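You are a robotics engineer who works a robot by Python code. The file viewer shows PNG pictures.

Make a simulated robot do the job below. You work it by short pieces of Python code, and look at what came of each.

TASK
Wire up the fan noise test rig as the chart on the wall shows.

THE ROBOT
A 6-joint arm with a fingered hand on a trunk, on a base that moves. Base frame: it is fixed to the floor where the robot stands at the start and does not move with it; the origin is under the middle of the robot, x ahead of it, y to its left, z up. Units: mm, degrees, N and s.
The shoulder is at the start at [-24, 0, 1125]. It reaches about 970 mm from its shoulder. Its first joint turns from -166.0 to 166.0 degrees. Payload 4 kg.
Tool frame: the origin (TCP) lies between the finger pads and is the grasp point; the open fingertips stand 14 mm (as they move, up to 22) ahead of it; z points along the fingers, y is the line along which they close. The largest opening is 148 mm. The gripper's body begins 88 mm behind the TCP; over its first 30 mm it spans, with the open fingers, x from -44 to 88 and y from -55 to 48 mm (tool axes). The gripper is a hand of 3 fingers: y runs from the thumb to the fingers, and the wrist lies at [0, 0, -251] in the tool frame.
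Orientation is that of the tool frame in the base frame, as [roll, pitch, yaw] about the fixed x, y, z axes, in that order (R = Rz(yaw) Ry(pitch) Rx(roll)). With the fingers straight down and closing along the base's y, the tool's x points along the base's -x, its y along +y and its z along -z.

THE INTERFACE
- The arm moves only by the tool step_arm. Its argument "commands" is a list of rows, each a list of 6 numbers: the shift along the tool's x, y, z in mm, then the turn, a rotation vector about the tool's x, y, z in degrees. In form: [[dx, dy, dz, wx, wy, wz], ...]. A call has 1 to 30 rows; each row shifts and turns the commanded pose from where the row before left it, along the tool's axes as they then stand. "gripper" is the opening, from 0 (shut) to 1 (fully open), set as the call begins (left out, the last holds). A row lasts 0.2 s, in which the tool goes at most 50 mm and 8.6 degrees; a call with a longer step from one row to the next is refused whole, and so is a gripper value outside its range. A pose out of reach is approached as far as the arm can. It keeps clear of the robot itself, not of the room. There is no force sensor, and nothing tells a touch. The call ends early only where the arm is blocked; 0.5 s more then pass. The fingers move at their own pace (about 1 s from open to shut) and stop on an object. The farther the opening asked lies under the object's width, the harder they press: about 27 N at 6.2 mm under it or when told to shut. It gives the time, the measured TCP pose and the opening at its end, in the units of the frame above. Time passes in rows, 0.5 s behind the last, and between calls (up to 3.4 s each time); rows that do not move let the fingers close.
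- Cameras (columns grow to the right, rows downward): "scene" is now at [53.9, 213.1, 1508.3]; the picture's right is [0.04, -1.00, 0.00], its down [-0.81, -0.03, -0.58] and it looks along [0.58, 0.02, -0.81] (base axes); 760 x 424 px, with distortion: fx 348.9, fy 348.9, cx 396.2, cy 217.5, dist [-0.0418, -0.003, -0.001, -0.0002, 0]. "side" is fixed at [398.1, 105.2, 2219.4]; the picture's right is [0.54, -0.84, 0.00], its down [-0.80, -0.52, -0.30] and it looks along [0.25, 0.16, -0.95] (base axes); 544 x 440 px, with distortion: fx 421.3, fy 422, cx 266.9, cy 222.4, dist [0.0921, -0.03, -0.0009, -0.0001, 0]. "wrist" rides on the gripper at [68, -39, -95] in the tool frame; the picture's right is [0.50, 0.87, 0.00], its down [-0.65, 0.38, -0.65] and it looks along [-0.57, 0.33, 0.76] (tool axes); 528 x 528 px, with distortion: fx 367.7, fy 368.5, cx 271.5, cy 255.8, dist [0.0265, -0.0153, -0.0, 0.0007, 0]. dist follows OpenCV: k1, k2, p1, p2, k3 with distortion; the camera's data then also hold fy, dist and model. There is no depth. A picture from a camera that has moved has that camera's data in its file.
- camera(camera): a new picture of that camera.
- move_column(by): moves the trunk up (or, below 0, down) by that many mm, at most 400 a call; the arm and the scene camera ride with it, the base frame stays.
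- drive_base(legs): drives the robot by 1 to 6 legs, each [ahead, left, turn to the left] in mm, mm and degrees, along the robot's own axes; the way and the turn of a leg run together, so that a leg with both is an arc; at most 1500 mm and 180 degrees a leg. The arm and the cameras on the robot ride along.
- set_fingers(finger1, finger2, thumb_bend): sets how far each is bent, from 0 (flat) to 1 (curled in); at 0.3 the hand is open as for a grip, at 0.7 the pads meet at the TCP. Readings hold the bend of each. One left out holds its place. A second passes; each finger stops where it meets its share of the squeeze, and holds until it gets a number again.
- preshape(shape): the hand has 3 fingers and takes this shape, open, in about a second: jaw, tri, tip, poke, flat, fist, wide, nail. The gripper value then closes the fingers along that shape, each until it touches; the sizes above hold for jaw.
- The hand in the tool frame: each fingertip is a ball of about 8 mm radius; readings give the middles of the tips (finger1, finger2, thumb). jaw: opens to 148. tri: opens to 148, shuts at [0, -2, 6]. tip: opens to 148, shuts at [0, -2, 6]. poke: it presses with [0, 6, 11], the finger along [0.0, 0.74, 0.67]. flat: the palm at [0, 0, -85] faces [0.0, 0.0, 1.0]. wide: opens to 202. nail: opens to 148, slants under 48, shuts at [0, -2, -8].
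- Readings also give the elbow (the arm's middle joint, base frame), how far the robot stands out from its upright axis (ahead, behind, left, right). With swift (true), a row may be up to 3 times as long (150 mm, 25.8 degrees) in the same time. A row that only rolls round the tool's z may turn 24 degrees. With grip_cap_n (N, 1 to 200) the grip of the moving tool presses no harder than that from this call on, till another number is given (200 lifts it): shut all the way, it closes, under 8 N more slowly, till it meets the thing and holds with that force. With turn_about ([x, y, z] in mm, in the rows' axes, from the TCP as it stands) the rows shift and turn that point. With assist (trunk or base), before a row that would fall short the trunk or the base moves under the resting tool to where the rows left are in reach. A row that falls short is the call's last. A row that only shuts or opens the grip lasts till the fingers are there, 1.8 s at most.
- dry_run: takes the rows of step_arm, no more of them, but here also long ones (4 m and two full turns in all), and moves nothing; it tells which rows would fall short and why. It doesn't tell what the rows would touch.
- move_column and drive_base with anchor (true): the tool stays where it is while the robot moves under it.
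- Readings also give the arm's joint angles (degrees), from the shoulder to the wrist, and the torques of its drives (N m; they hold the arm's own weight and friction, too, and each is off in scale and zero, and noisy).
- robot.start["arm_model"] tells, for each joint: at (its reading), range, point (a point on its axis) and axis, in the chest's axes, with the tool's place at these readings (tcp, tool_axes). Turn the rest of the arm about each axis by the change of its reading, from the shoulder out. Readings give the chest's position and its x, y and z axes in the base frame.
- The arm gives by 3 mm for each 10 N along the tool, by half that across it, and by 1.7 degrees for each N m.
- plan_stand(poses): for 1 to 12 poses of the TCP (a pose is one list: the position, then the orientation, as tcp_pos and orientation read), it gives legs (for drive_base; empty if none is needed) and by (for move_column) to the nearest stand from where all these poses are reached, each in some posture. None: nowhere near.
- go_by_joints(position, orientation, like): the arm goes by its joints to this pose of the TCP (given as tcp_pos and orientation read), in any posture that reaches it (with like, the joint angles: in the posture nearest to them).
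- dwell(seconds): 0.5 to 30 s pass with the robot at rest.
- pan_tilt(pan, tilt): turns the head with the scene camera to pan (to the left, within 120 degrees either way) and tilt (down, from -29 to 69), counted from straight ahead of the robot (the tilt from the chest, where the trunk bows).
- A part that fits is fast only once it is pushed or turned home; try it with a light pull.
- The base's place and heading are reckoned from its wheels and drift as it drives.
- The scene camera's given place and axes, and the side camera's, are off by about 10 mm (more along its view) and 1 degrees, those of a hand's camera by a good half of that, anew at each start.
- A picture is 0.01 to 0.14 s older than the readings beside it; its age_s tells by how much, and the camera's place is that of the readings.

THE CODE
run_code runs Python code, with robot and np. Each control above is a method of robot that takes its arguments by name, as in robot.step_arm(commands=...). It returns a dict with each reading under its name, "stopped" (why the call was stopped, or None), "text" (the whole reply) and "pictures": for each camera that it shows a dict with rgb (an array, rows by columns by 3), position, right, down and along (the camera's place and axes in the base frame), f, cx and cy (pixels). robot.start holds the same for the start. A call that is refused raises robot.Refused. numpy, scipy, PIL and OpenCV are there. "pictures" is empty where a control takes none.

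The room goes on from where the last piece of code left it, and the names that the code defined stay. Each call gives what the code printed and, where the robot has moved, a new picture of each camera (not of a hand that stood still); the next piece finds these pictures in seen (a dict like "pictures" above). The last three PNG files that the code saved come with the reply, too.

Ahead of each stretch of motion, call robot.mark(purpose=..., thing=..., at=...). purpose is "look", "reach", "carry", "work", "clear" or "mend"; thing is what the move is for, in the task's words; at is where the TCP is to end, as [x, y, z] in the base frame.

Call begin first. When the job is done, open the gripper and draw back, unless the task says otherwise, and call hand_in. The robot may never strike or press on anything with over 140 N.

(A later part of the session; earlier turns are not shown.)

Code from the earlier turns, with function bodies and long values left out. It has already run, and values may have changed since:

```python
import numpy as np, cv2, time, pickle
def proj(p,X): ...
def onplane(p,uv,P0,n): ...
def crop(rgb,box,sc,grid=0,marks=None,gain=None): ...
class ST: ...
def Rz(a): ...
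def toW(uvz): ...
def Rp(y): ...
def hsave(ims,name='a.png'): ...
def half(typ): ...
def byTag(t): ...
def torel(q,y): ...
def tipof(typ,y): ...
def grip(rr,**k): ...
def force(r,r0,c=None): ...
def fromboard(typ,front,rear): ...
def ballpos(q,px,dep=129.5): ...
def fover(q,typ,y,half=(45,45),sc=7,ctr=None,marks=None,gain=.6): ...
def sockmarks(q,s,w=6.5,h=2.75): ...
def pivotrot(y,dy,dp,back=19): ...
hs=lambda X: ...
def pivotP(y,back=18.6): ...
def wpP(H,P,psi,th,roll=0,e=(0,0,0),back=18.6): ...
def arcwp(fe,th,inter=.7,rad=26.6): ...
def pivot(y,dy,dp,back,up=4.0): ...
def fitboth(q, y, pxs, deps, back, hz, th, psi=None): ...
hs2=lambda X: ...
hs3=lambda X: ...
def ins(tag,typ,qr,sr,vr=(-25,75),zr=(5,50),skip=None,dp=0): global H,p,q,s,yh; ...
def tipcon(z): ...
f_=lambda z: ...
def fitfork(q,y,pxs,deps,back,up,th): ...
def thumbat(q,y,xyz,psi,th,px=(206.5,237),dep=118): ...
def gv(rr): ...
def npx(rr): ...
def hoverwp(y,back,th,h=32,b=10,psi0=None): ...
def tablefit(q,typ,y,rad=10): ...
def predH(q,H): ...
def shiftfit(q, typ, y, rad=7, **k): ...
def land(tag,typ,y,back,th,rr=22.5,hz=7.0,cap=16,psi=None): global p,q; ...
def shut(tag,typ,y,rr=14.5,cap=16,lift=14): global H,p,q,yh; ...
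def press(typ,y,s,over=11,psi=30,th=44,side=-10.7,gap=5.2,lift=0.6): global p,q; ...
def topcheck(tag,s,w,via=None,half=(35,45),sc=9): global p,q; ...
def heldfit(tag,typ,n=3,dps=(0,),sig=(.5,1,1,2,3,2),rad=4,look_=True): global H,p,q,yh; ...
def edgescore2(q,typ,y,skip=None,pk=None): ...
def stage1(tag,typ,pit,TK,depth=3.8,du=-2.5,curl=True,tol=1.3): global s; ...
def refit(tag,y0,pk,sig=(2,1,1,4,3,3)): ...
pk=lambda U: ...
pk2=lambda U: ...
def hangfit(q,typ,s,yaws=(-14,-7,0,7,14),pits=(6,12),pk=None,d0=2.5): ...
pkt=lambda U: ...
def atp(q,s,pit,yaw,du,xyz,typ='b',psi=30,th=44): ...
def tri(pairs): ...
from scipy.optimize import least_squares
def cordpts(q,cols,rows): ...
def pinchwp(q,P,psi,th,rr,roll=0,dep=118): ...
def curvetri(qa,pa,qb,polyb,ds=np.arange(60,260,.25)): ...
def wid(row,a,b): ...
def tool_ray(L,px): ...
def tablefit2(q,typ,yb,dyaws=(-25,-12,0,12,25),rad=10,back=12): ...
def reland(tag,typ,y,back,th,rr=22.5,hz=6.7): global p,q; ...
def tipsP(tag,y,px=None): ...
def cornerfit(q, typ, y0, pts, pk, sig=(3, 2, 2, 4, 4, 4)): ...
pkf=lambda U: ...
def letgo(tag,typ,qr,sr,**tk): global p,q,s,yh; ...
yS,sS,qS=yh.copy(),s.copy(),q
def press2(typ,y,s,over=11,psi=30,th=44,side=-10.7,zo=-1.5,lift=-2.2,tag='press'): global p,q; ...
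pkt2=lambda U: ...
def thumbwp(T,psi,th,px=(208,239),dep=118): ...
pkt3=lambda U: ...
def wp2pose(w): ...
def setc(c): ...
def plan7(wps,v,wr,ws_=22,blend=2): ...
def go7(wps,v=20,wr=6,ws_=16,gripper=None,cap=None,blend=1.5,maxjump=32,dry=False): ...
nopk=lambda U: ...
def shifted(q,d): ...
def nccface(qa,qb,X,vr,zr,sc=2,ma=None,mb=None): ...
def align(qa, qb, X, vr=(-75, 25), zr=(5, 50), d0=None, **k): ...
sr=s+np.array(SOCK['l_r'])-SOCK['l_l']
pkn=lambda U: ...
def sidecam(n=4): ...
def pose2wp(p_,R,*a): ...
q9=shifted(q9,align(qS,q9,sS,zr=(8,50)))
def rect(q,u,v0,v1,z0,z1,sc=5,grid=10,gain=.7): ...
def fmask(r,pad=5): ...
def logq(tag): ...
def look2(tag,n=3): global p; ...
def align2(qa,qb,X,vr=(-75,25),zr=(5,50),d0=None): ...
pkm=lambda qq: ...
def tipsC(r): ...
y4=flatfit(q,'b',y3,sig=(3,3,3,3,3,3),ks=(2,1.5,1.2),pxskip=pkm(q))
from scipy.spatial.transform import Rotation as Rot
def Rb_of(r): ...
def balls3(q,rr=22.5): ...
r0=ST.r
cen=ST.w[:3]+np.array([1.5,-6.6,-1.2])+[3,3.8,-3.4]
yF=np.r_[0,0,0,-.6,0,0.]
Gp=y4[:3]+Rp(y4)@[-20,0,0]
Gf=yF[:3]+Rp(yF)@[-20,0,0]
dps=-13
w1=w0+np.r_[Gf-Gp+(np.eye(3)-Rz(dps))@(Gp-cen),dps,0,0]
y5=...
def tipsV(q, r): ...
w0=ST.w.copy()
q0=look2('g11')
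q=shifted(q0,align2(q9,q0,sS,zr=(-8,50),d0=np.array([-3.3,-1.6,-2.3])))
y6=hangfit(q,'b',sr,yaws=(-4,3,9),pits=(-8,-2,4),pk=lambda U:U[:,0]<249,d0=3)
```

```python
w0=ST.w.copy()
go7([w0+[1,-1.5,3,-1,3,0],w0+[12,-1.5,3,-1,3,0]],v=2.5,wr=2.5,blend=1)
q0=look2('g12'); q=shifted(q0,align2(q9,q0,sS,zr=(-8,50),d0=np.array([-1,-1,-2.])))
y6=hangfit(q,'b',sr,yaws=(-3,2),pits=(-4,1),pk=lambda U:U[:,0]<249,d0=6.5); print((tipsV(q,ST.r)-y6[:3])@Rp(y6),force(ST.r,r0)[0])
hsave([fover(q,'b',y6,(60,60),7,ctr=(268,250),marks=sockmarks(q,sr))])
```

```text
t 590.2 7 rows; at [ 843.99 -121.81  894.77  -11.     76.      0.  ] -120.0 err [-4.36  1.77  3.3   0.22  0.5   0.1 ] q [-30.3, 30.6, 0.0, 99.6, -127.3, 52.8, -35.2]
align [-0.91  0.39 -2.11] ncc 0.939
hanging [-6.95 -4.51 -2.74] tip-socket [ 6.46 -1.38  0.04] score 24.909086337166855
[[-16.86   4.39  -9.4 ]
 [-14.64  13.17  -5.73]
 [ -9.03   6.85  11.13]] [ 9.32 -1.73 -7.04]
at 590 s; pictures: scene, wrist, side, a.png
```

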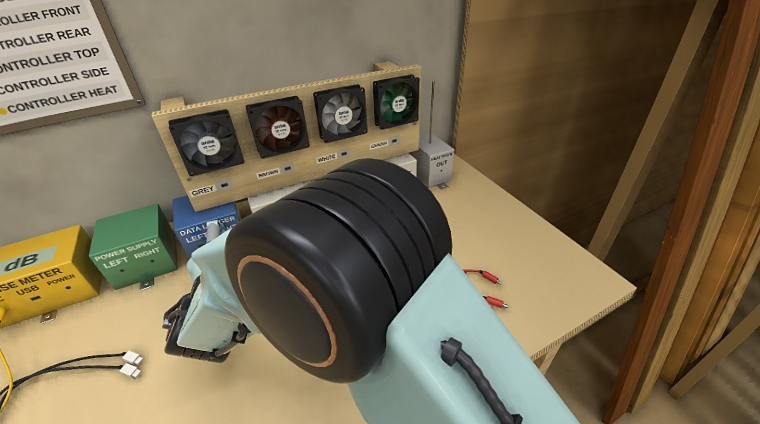

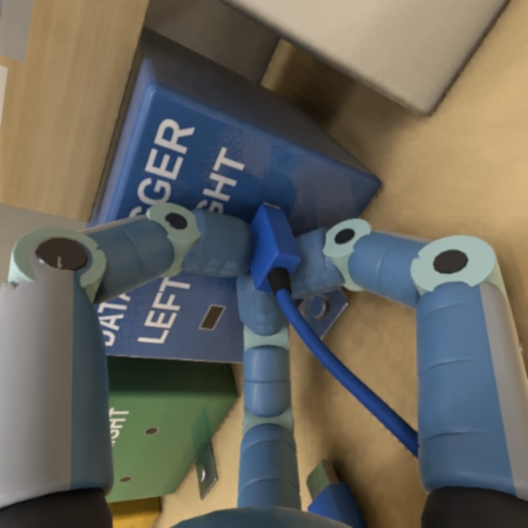

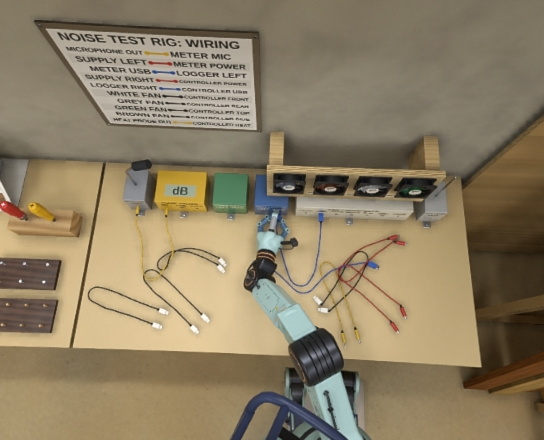

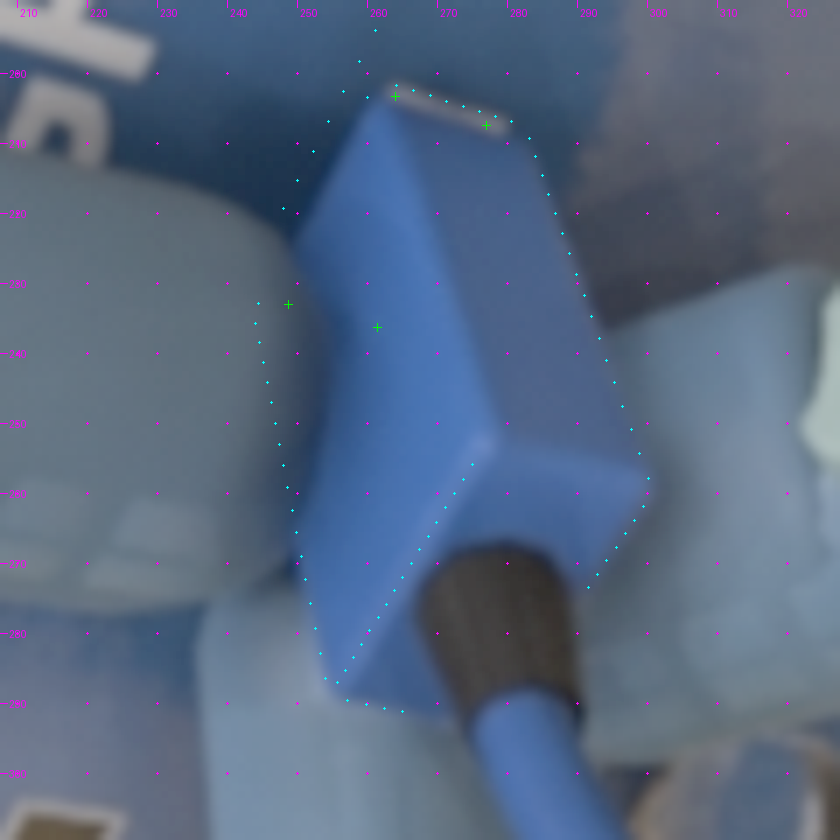

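```python
w0=ST.w.copy()
go7([w0+[2,-3.5,0,3,0,0],w0+[6,-4,0,3,0,0]],v=2.2,wr=2.5,blend=1)
q0=look2('g13'); q=shifted(q0,align2(q9,q0,sS,zr=(-8,50),d0=np.array([-1,0,-2.])))
y6=hangfit(q,'b',sr,yaws=(-4,1),pits=(-4,1),pk=lambda U:U[:,0]<251,d0=7.5); print((tipsV(q,ST.r)-y6[:3])@Rp(y6),force(ST.r,r0)[0])
hsave([fover(q,'b',y6,(60,60),7,ctr=(268,250),marks=sockmarks(q,sr)),fover(q,'b',np.r_[sr,-.6,0,0],(60,60),7,ctr=(268,250))])
```

```text
t 591.5 5 rows; at [ 849.99 -125.81  894.77   -8.     76.      0.  ] -120.0 err [-9.13  5.18  4.32  0.22  0.4   0.1 ] q [-28.8, 30.0, 0.0, 100.5, -131.9, 50.5, -32.9]
align [-2.79 -1.25 -2.62] ncc 0.930
hanging [-0.52 -5.9  -1.73] tip-socket [ 7.5  -0.11 -0.9 ] score 23.336187691491205
[[-14.5    5.48 -10.07]
 [-11.69  13.46  -4.9 ]
 [ -9.5    7.26  10.19]] [14.75 -8.3  -6.31]
at 591 s; pictures: scene, wrist, side, a.png
```

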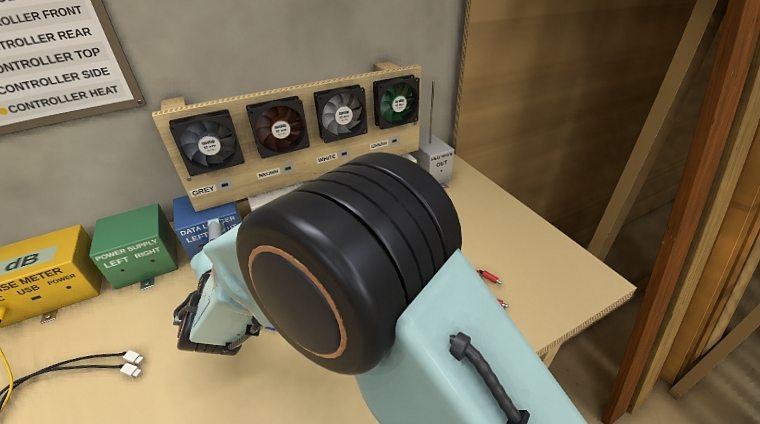

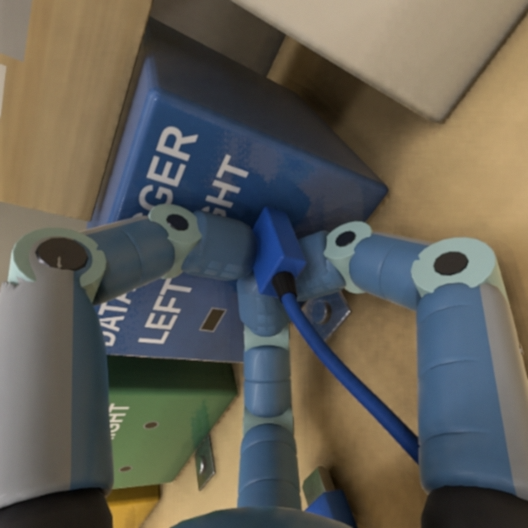

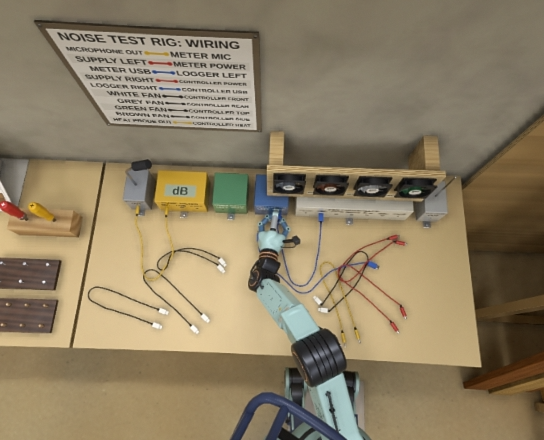

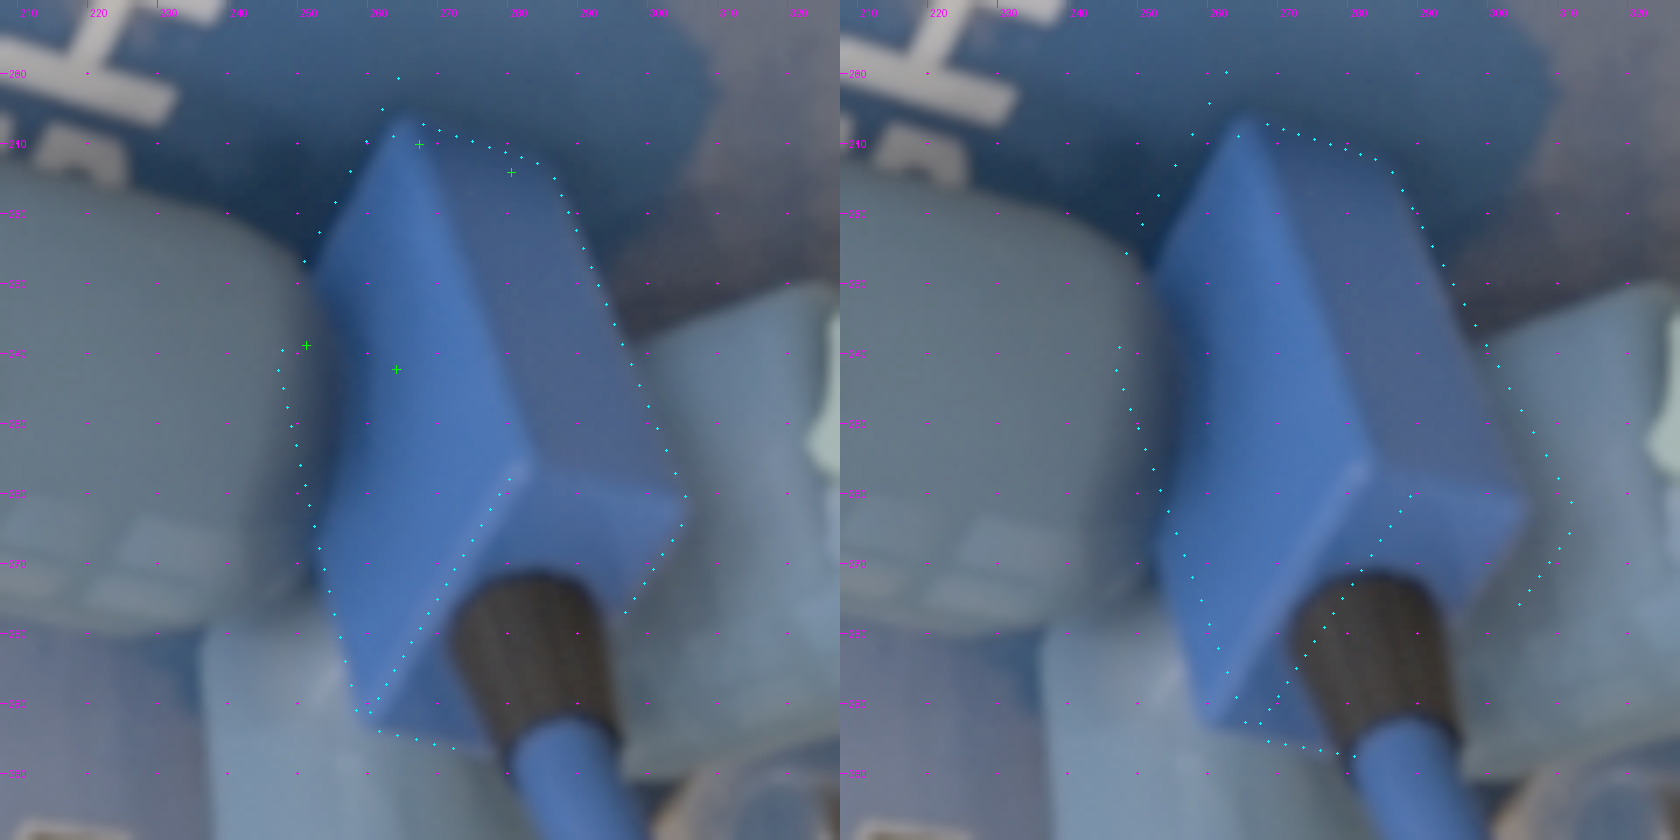

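```python
w0=ST.w.copy()
robot.mark(purpose='clear',thing='blue plug in LOGGER RIGHT',at=list(np.round(toW(w0[:3]+[-45,0,15]),0)))
go7([w0+[-6,3,1,0,0,0]],v=4)
go7([w0+[-7,3,1,0,0,0]],v=4,gripper=gv(24),cap=200)
go7([w0+[-28,0,3,0,-3,0],w0+[-45,4,22,3,-12,0]],v=[10,14],wr=5)
q0=look2('g14'); q=shifted(q0,align2(q9,q0,sS,zr=(-8,50),d0=np.array([-2.5,-1.5,-2.])))
y6=hangfit(q,'b',sr,yaws=(-4,1),pits=(-4,1),pk=pkm(q),d0=7.5)
hsave([fover(q,'b',y6,(45,45),9,marks=sockmarks(q,sr))])
```

```text
t 592.2 3 rows; at [ 843.99 -122.81  895.77   -8.     76.      0.  ] -120.0 err [-3.71  2.19  3.32  0.12  0.4   0.1 ] q [-29.0, 29.8, 0.0, 100.8, -131.8, 50.8, -33.0]
t 593.5 2 rows; at [ 842.99 -122.81  895.77   -8.     76.      0.  ] -120.0 err [-3.17  0.28 -0.58 -0.08  0.4   0.2 ] q [-28.8, 30.0, 0.0, 101.3, -132.3, 51.1, -32.1]
t 595.2 6 rows; at [ 804.99 -121.81  916.77   -5.     64.      0.  ] -120.0 err [-0.23 -0.96 -0.88  0.12  0.2   0.1 ] q [-29.3, 20.0, 0.0, 105.3, -118.8, 36.5, -46.4]
align [-3.08 -0.25 -1.28] ncc 0.924
hanging [-0.11 -2.38  1.74] tip-socket [ 6.95 -0.12 -0.19] score 24.578096469810067
at 595 s; pictures: scene, wrist, side, a.png
```

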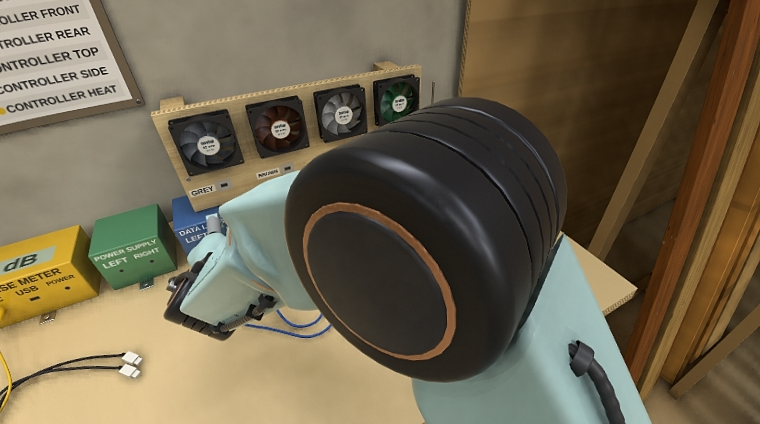

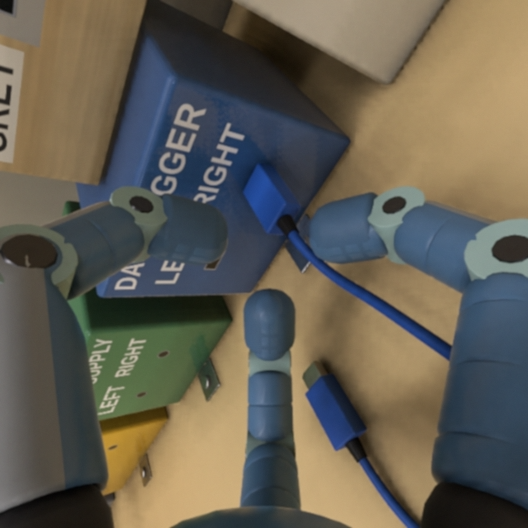

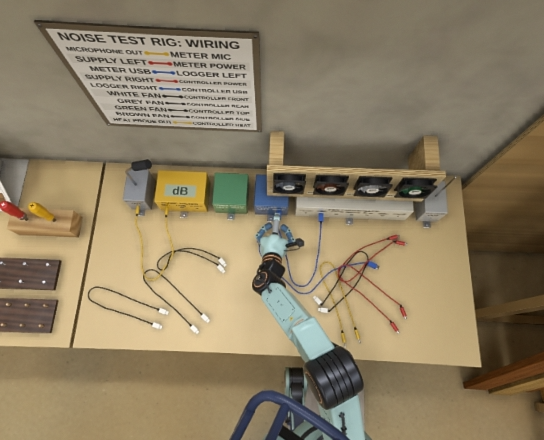

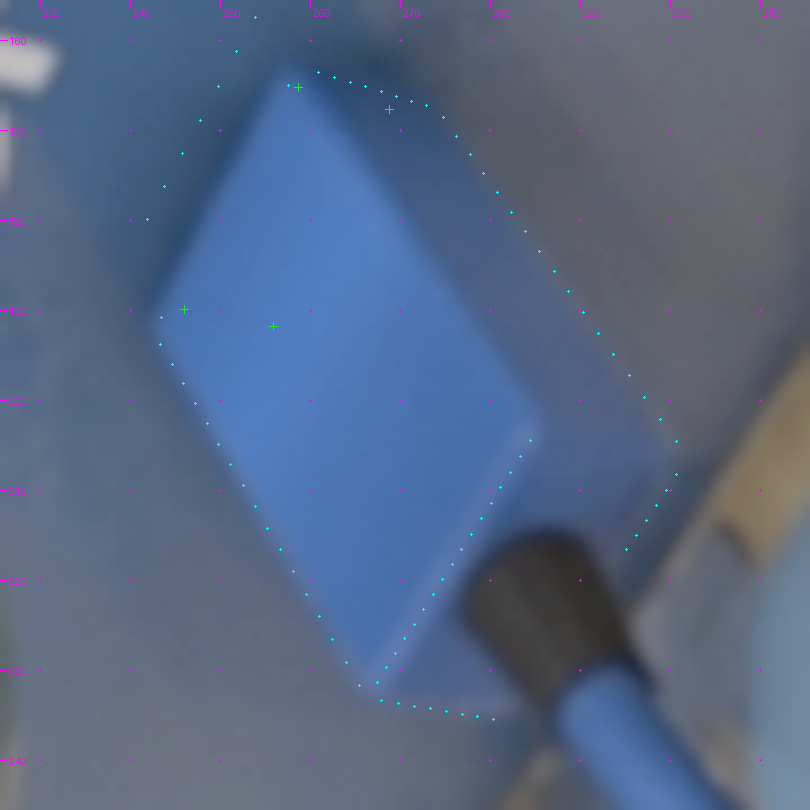

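```python
MT=np.array([76.0,-42.6,-105.3])
def centre(q,r=None): return q['position']+Rb_of(ST.r if r is None else r)@(np.array([0,0,-8.])-MT)
def fw(psi,th): return Rz(psi)@np.array([np.cos(np.radians(th)),0,np.sin(np.radians(th))])
def pickwp2(q,y,typ,back,th,rr=22.5,hz=6.0,psi=None):
    psi=y[3] if psi is None else psi
    P=y[:3]+Rz(y[3])@[-back,0,0]; P[2]=y[2]-half(typ)+hz
    return np.r_[P+rr/2*fw(psi,th)-(centre(q)-ST.w[:3]),psi,th,0]
def relT(q,y): 
    T=(tipsV(q,ST.r)-y[:3])@Rp(y); print('tips in plug frame',np.round(T,1).tolist()); return T
X=onplane(q,[(315,388),(352,440)],np.array([0,0,866.5]),np.array([0,0,1.])); yb=fromboard('b',X[0,:2],X[1,:2])
y=tablefit2(q,'b',yb,dyaws=(-8,0,8)); g=pickwp2(q,y,'b',26,38); print(g)
hsave([fover(q,'b',y,(50,55),7)])
go7([g+[-6,-4,22,0,4,0],g+[-1,0,7,0,0,0],g],dry=True)
```

```text
table [786.12 -66.75 860.41   1.42  -0.22  -0.45] score 35.4
[764.16 -64.78 873.78   1.42  38.     0.  ]
dry 6 0.0 16.9 [[-30, 19, 105, -113, 34, -52], [-31, 18, 103, -101, 30, -64], [-32, 18, 101, -85, 27, -80], [-33, 18, 99, -69, 27, -96], [-32, 20, 95, -55, 28, -109], [-32, 21, 94, -54, 28, -111]] [ -32.   21.    0.   94.  -54.   28. -111.]
at 595 s; pictures: a.png
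```

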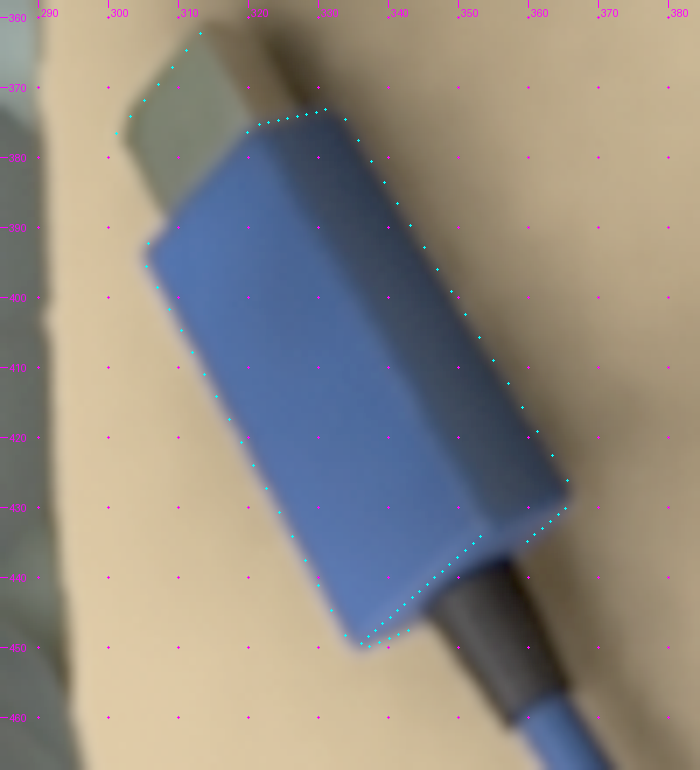

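```python
robot.mark(purpose='reach',thing='blue plug',at=list(np.round(toW(g[:3]),0)))
go7([[778,-90,915,-2,50,0],g+[-1,0,11,0,0,0]],v=[16,12],wr=5,gripper=gv(22.5),cap=16)
q=look2('h1'); y=shiftfit(q,'b',y,rad=12,sig=(3,3,2,3,.5,1),ks=(2.5,1.5,1.2),pxskip=pkm(q)); relT(q,y)
g=pickwp2(q,y,'b',26,38); print(g-ST.w)
go7([g+[0,0,5,0,0,0],g],v=4,wr=4,blend=1)
q=look2('h2'); y=shiftfit(q,'b',y,rad=6,sig=(3,3,2,3,.5,1),ks=(2.5,1.5,1.2),pxskip=pkm(q)); relT(q,y)
hsave([fover(q,'b',y,(70,70),6,ctr=(275,255),marks=proj(q,tipsV(q,ST.r)))])
```

```text
t 597.1 8 rows; at [763.16 -64.78 884.78   1.42  38.     0.  ] -120.0 err [-0.13 -0.44  0.71  0.    0.2   0.2 ] q [-32.3, 20.6, 0.0, 93.9, -52.3, 29.1, -112.2]
flat [786.59 -66.19 860.41   1.56  -0.46  -0.47] +- [0.11 0.25 0.39 0.51 0.52 0.93] n 48 med 0.03
tips in plug frame [[-28.1, -16.2, 12.5], [-27.9, 21.7, 12.4], [-1.3, 2.5, 34.1]]
[  1.71  -2.51 -11.08   0.14   0.     0.  ]
t 598.4 4 rows; at [764.87 -67.28 873.69   1.56  38.     0.  ] -120.0 err [-1.3  -0.57  2.3  -0.04  0.1   0.1 ] q [-31.8, 21.1, 0.0, 94.6, -53.6, 27.9, -110.8]
flat [786.55 -66.09 859.95   1.37  -0.66  -0.49] +- [0.11 0.26 0.35 0.54 0.45 0.91] n 52 med 0.03
tips in plug frame [[-25.9, -21.1, 3.5], [-27.7, 17.5, 5.0], [-1.0, -1.1, 24.7]]
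at 598 s; pictures: scene, wrist, side, a.png
```

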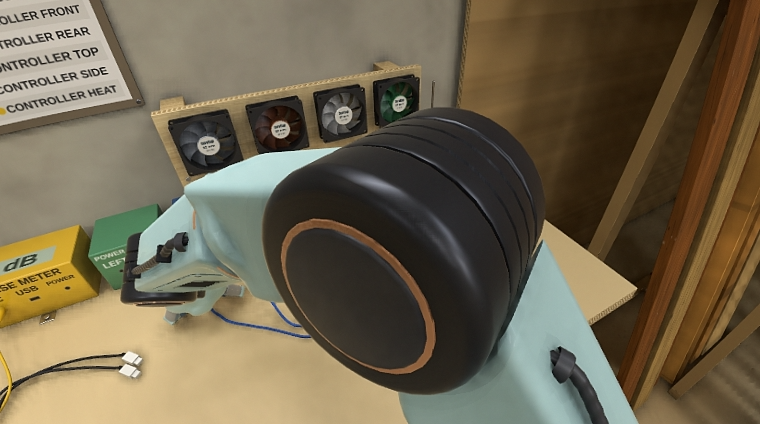

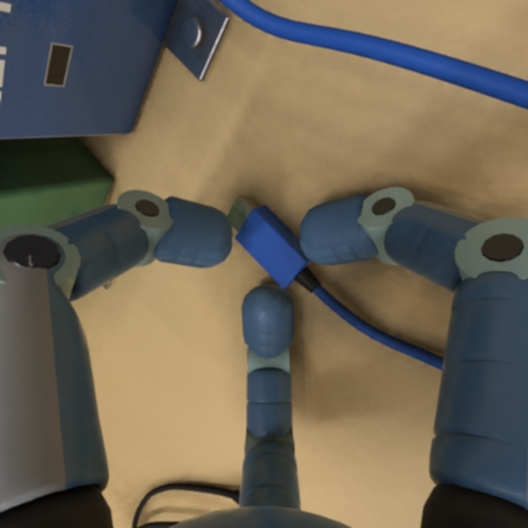

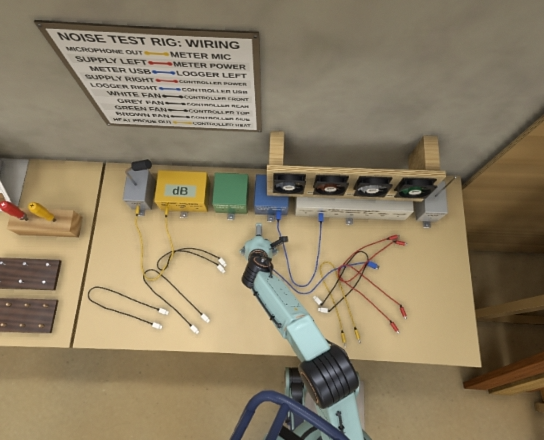

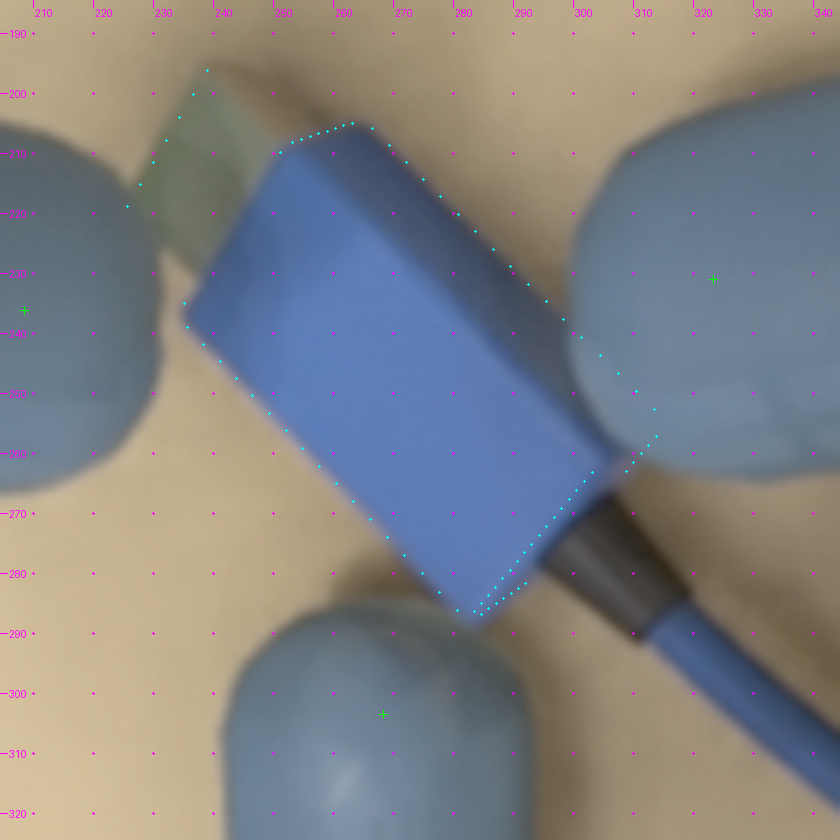

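```python
go7([ST.w+[1,2,-.7,0,0,0]],v=4)
robot.mark(purpose='carry',thing='blue plug to LOGGER LEFT',at=list(np.round(toW(np.array([815,-80,905.])),0)))
H=torel(q,y); grip(14.5,grip_cap_n=16); go7([ST.w+[0,0,17,0,0,0]],v=7)
q=look2('h3'); yh=shiftfit(q,'b',predH(q,H),rad=8,sig=(3,3,3,4,4,4),ks=(2.5,1.5,1.2),pxskip=pkm(q)); relT(q,yh); print('theta_eff',ST.w[4]-yh[4],ST.r['fingertips'])
hsave([fover(q,'b',yh,(70,70),6,ctr=(275,255),marks=proj(q,tipsV(q,ST.r)))])
```

```text
t 599.3 2 rows; at [765.87 -65.28 872.99   1.56  38.     0.  ] -120.0 err [-0.69  0.9   4.21 -0.04  0.    0.1 ] q [-31.9, 21.4, 0.0, 93.9, -52.8, 28.4, -111.9]
t 600.8 [-10.25  10.65  -9.8   15.32  -4.46  -7.9   -7.14 -10.77 -10.  ]
t 602.4 4 rows; at [765.87 -65.28 889.99   1.56  38.     0.  ] -120.0 err [-1.06  0.06 -0.99  0.06  0.    0.2 ] q [-32.1, 20.4, 0.0, 93.2, -50.7, 29.5, -114.1]
flat [790.63 -61.97 873.85   2.56  -0.89  -0.76] +- [0.39 0.46 0.7  1.4  1.62 2.61] n 27 med 0.09
tips in plug frame [[-26.7, -16.8, 4.0], [-25.9, 12.1, 5.0], [-9.1, -2.3, 20.3]]
theta_eff 38.88971930646551 [[15.1, 8.9, -6.8], [-13.8, 8.4, -7.0], [0.1, -14.7, -8.4]]
at 603 s; pictures: scene, wrist, side, a.png
```

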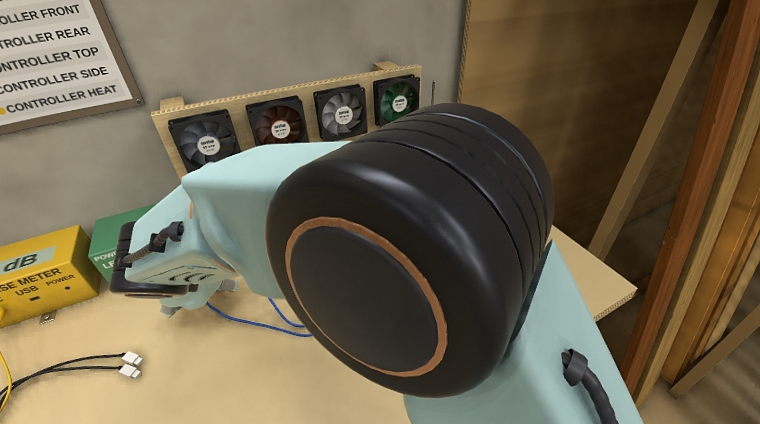

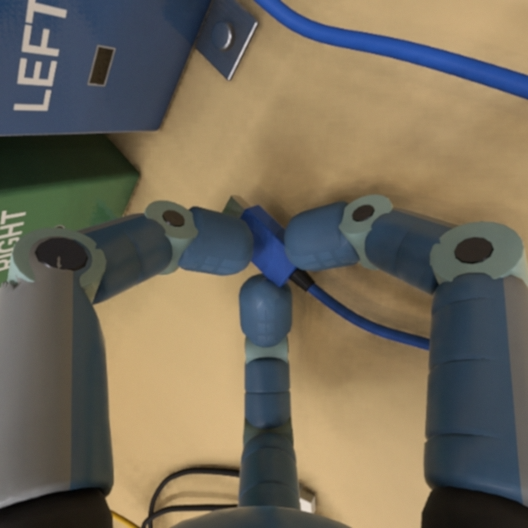

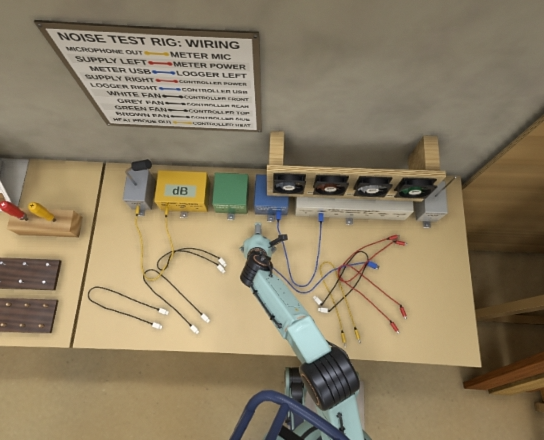

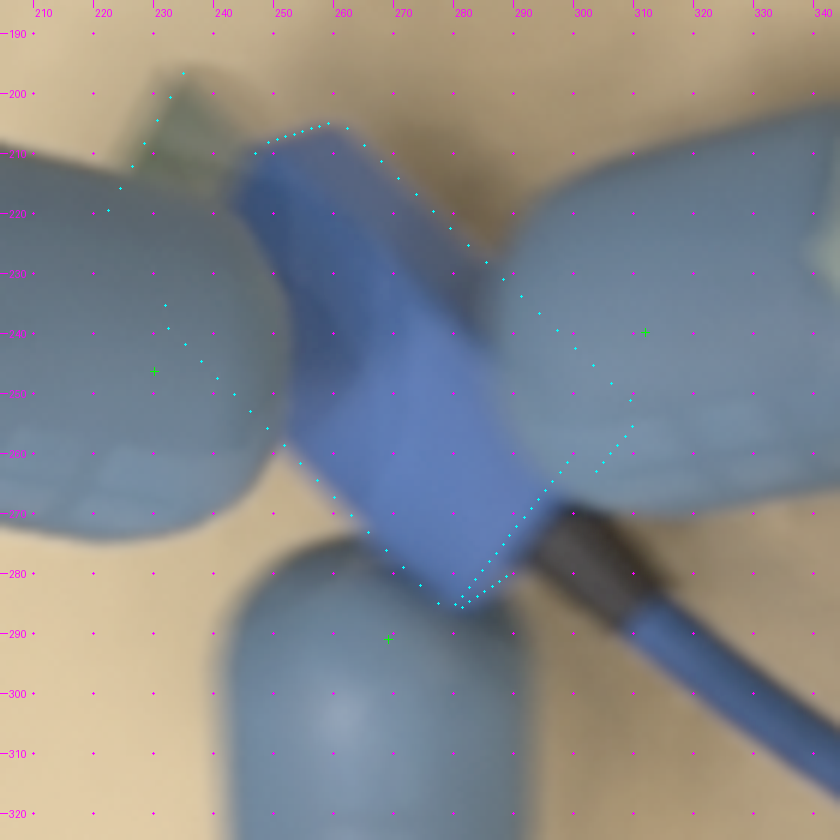

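```python
q=look2('h4',4); yh=shiftfit(q,'b',yh,rad=4,sig=(4,4,4,4,4,4),ks=(2.5,1.5,1.2),pxskip=pkm(q)); relT(q,yh); print('theta_eff',ST.w[4]-yh[4],ST.r['fingertips'],ST.r['width'])
hsave([fover(q,'b',yh,(70,70),7,ctr=(275,255),marks=proj(q,tipsV(q,ST.r)))])
```

```text
flat [790.8  -62.36 875.95   2.65  -0.11  -0.9 ] +- [0.4  0.46 0.71 1.39 1.59 2.65] n 27 med 0.07
tips in plug frame [[-26.8, -16.3, 2.3], [-26.0, 12.5, 3.3], [-8.9, -2.0, 18.4]]
theta_eff 38.10844239613406 [[15.1, 8.9, -6.8], [-13.8, 8.4, -7.0], [0.1, -14.7, -8.4]] 14.0
at 603 s; pictures: a.png
```

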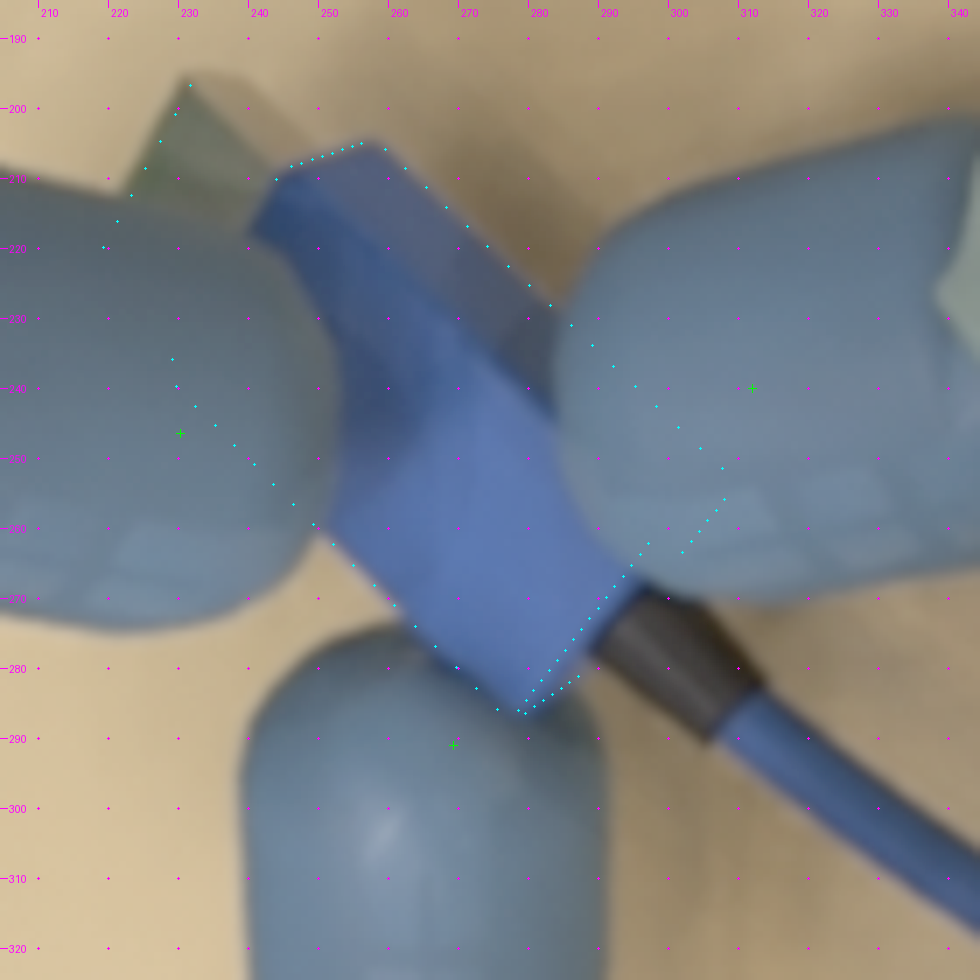

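```python
def alongLOS(q,y,dl):
    c=y[:3]-12*Rp(y)[:,0]; l=c-q['position']; z=y.copy(); z[:3]+=dl*l/np.linalg.norm(l); return z
def aim7(typ,q,y,tip,ang):
    # waypoint that brings the held plug (y in picture q) to the given tip place and yaw, pitch, roll
    R0=Rb_of(ST.r); c0=centre(q); Hr=R0.T@Rp(y); Ht=R0.T@(tipof(typ,y)-c0); off=c0-ST.w[:3]
    Rc_=Rz(-ST.ang)@ST.R; E=R0@Rc_.T
    def f(x):
        R=E@Rz(-ST.ang)@wp2pose(np.r_[0,0,0,x])[1]; return np.degrees(Rot.from_matrix(R@Hr@Rp(np.r_[0,0,0,ang]).T).as_rotvec())
    x=least_squares(f,ST.w[3:]).x; R=E@Rz(-ST.ang)@wp2pose(np.r_[0,0,0,x])[1]
    return np.r_[tip-R@Ht-off,x]
yh=alongLOS(q,yh,-2.4); relT(q,yh); H=torel(q,yh)
dq=np.array([-2,-.5,-1.5]); g=aim7('b',q,yh,sS-dq+[-6,0,0],(-.6,11,0)); print(g)
go7([g+[-25,4,-2,0,-4,0],g+[-8,0,0,0,0,0],g],v=[14,10,4],wr=4)
q0=look2('h5',4); q=shifted(q0,align2(q9,q0,sS,zr=(-8,50),d0=dq))
y1=shiftfit(q,'b',predH(q,H),rad=3,sig=(.4,.4,.4,3,3,3),ks=(2,1.5,1.2),pxskip=pkm(q)); print('pred',tipof('b',predH(q,H))-sS,'fit',tipof('b',y1)-sS)
hsave([fover(q,'b',y1,(60,60),8,ctr=(255,235),marks=sockmarks(q,sS)),crop(q['rgb'],(205,175,275,245),12,grid=10,gain=.6)])
```

```text
tips in plug frame [[-26.2, -15.0, 0.4], [-25.4, 13.9, 1.4], [-8.3, -0.6, 16.5]]
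[819.14 -80.02 905.09  -1.46  49.1    1.07]
t 604.9 8 rows; at [819.14 -80.02 905.09  -1.46  49.1    1.07] -120.0 err [-1.1   1.11  0.25  0.18 -0.    0.03] q [-29.9, 23.2, 0.0, 91.1, -74.6, 26.3, -91.1]
align [-0.43 -0.61 -0.4 ] ncc 0.890
flat [843.32 -79.53 896.53   4.73   9.4   -3.37] +- [0.28 0.29 0.32 1.25 1.28 2.56] n 26 med 0.19
pred [-4.53 -0.75  1.4 ] fit [-5.21  1.14  0.94]
at 605 s; pictures: scene, wrist, side, a.png
```

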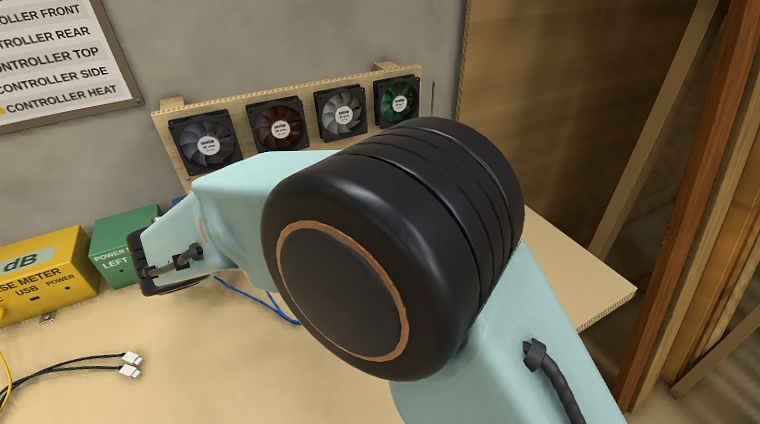

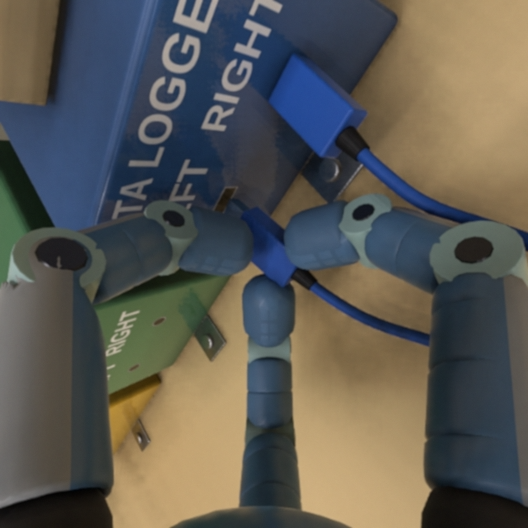

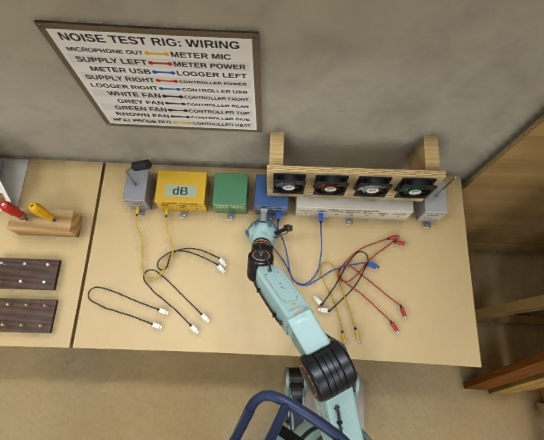

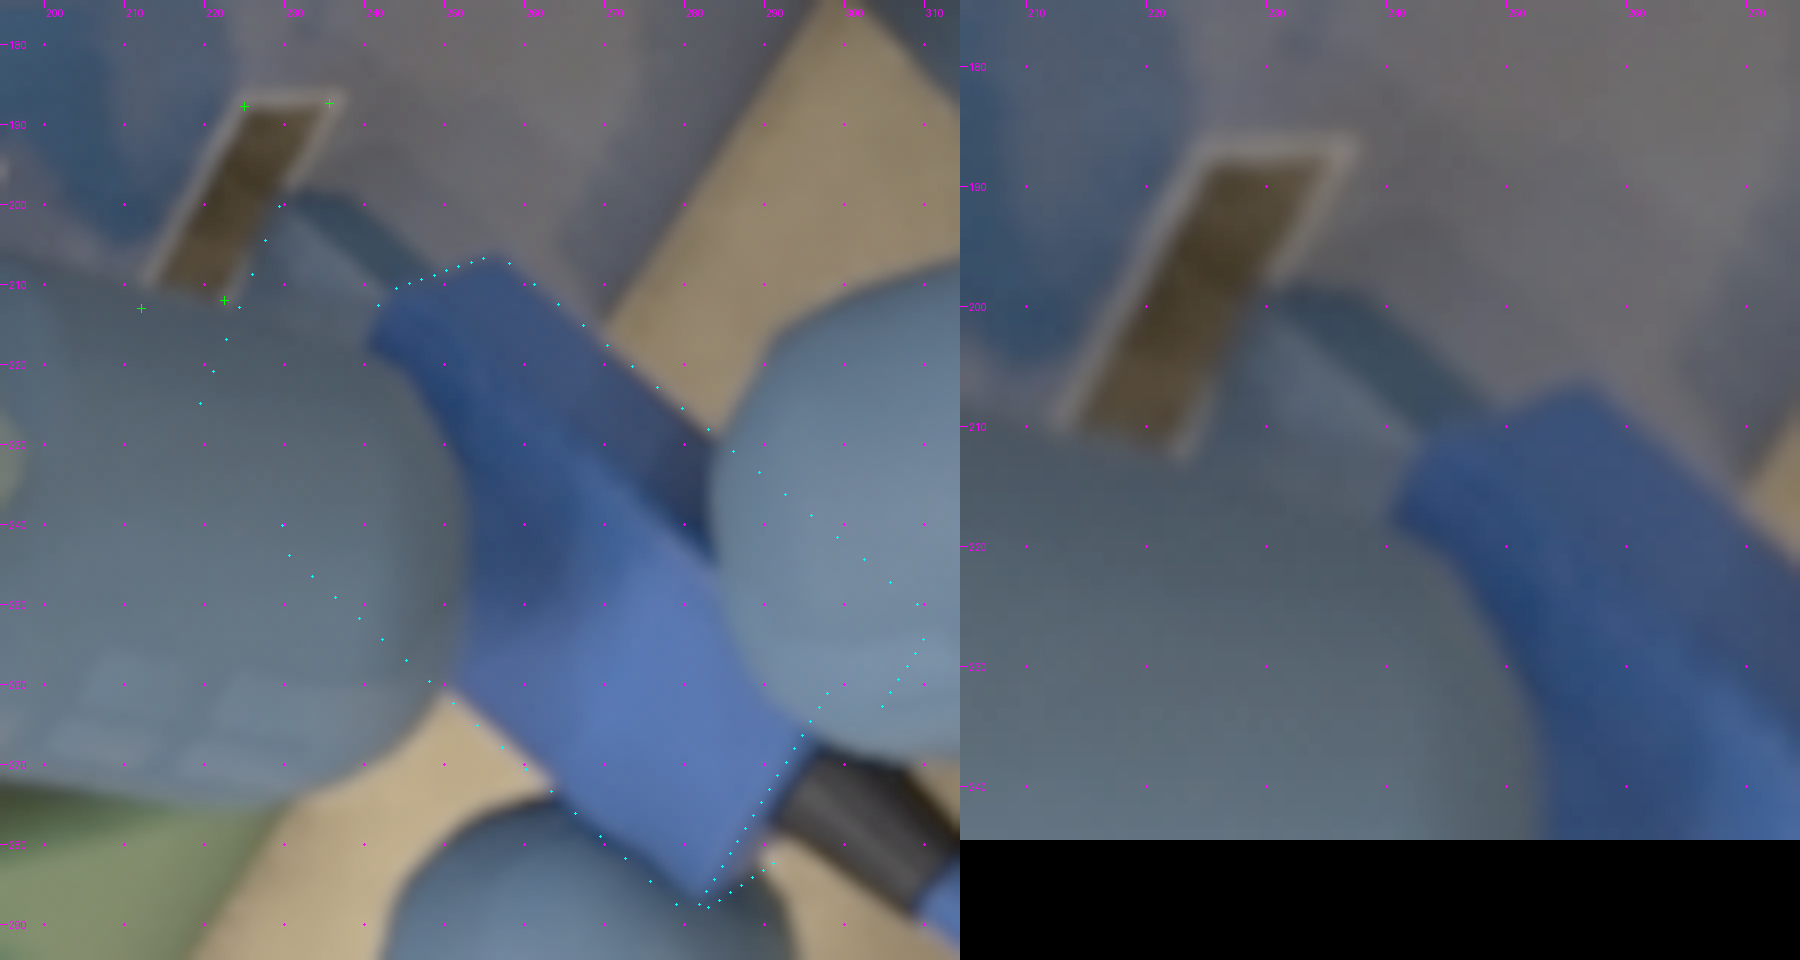

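```python
yh=y1; H=torel(q,yh); r0=ST.r
g=aim7('b',q,yh,sS+[-3,-.4,.3],(1,9.4,-2)); print(g-ST.w)
robot.mark(purpose='work',thing='blue plug into LOGGER LEFT',at=list(np.round(toW(g[:3]+[7,0,0]),0)))
go7([g,g+[7.5,0,0,0,0,0]],v=2.2,wr=2,blend=1)
q0=look2('h6',4); q=shifted(q0,align2(q9,q0,sS,zr=(-8,50),d0=np.array([-.5,-.6,-.5])))
y1=shiftfit(q,'b',predH(q,H),rad=5,sig=(1,.6,.6,3,3,3),ks=(2,1.5,1.2),pxskip=pkm(q)); print('pred',tipof('b',predH(q,H))-sS,'fit',tipof('b',y1)-sS,force(ST.r,r0)[0]); relT(q,y1)
hsave([fover(q,'b',y1,(60,60),8,ctr=(255,235),marks=sockmarks(q,sS)),crop(q['rgb'],(205,175,275,245),12,grid=10,gain=.6)])
```

```text
[ 2.14  0.08 -0.64 -3.51 -0.14  1.34]
t 606.8 7 rows; at [828.78 -79.94 904.45  -4.97  48.96   2.42] -120.0 err [-3.56  0.4  -0.7   0.39 -0.06 -0.22] q [-30.2, 24.9, 0.0, 88.2, -72.0, 28.6, -90.7]
align [-1.79 -0.39 -1.82] ncc 0.883
flat [850.29 -79.67 894.44  -0.32  10.58  -2.13] +- [0.36 0.29 0.38 1.45 1.52 2.15] n 24 med 0.13
pred [ 2.47  0.93 -0.44] fit [ 1.76  0.32 -0.98] [ 7.21 -1.    1.82]
tips in plug frame [[-24.6, -13.1, -0.1], [-22.5, 14.6, 2.4], [-6.6, -2.0, 17.0]]
at 607 s; pictures: scene, wrist, side, a.png
```

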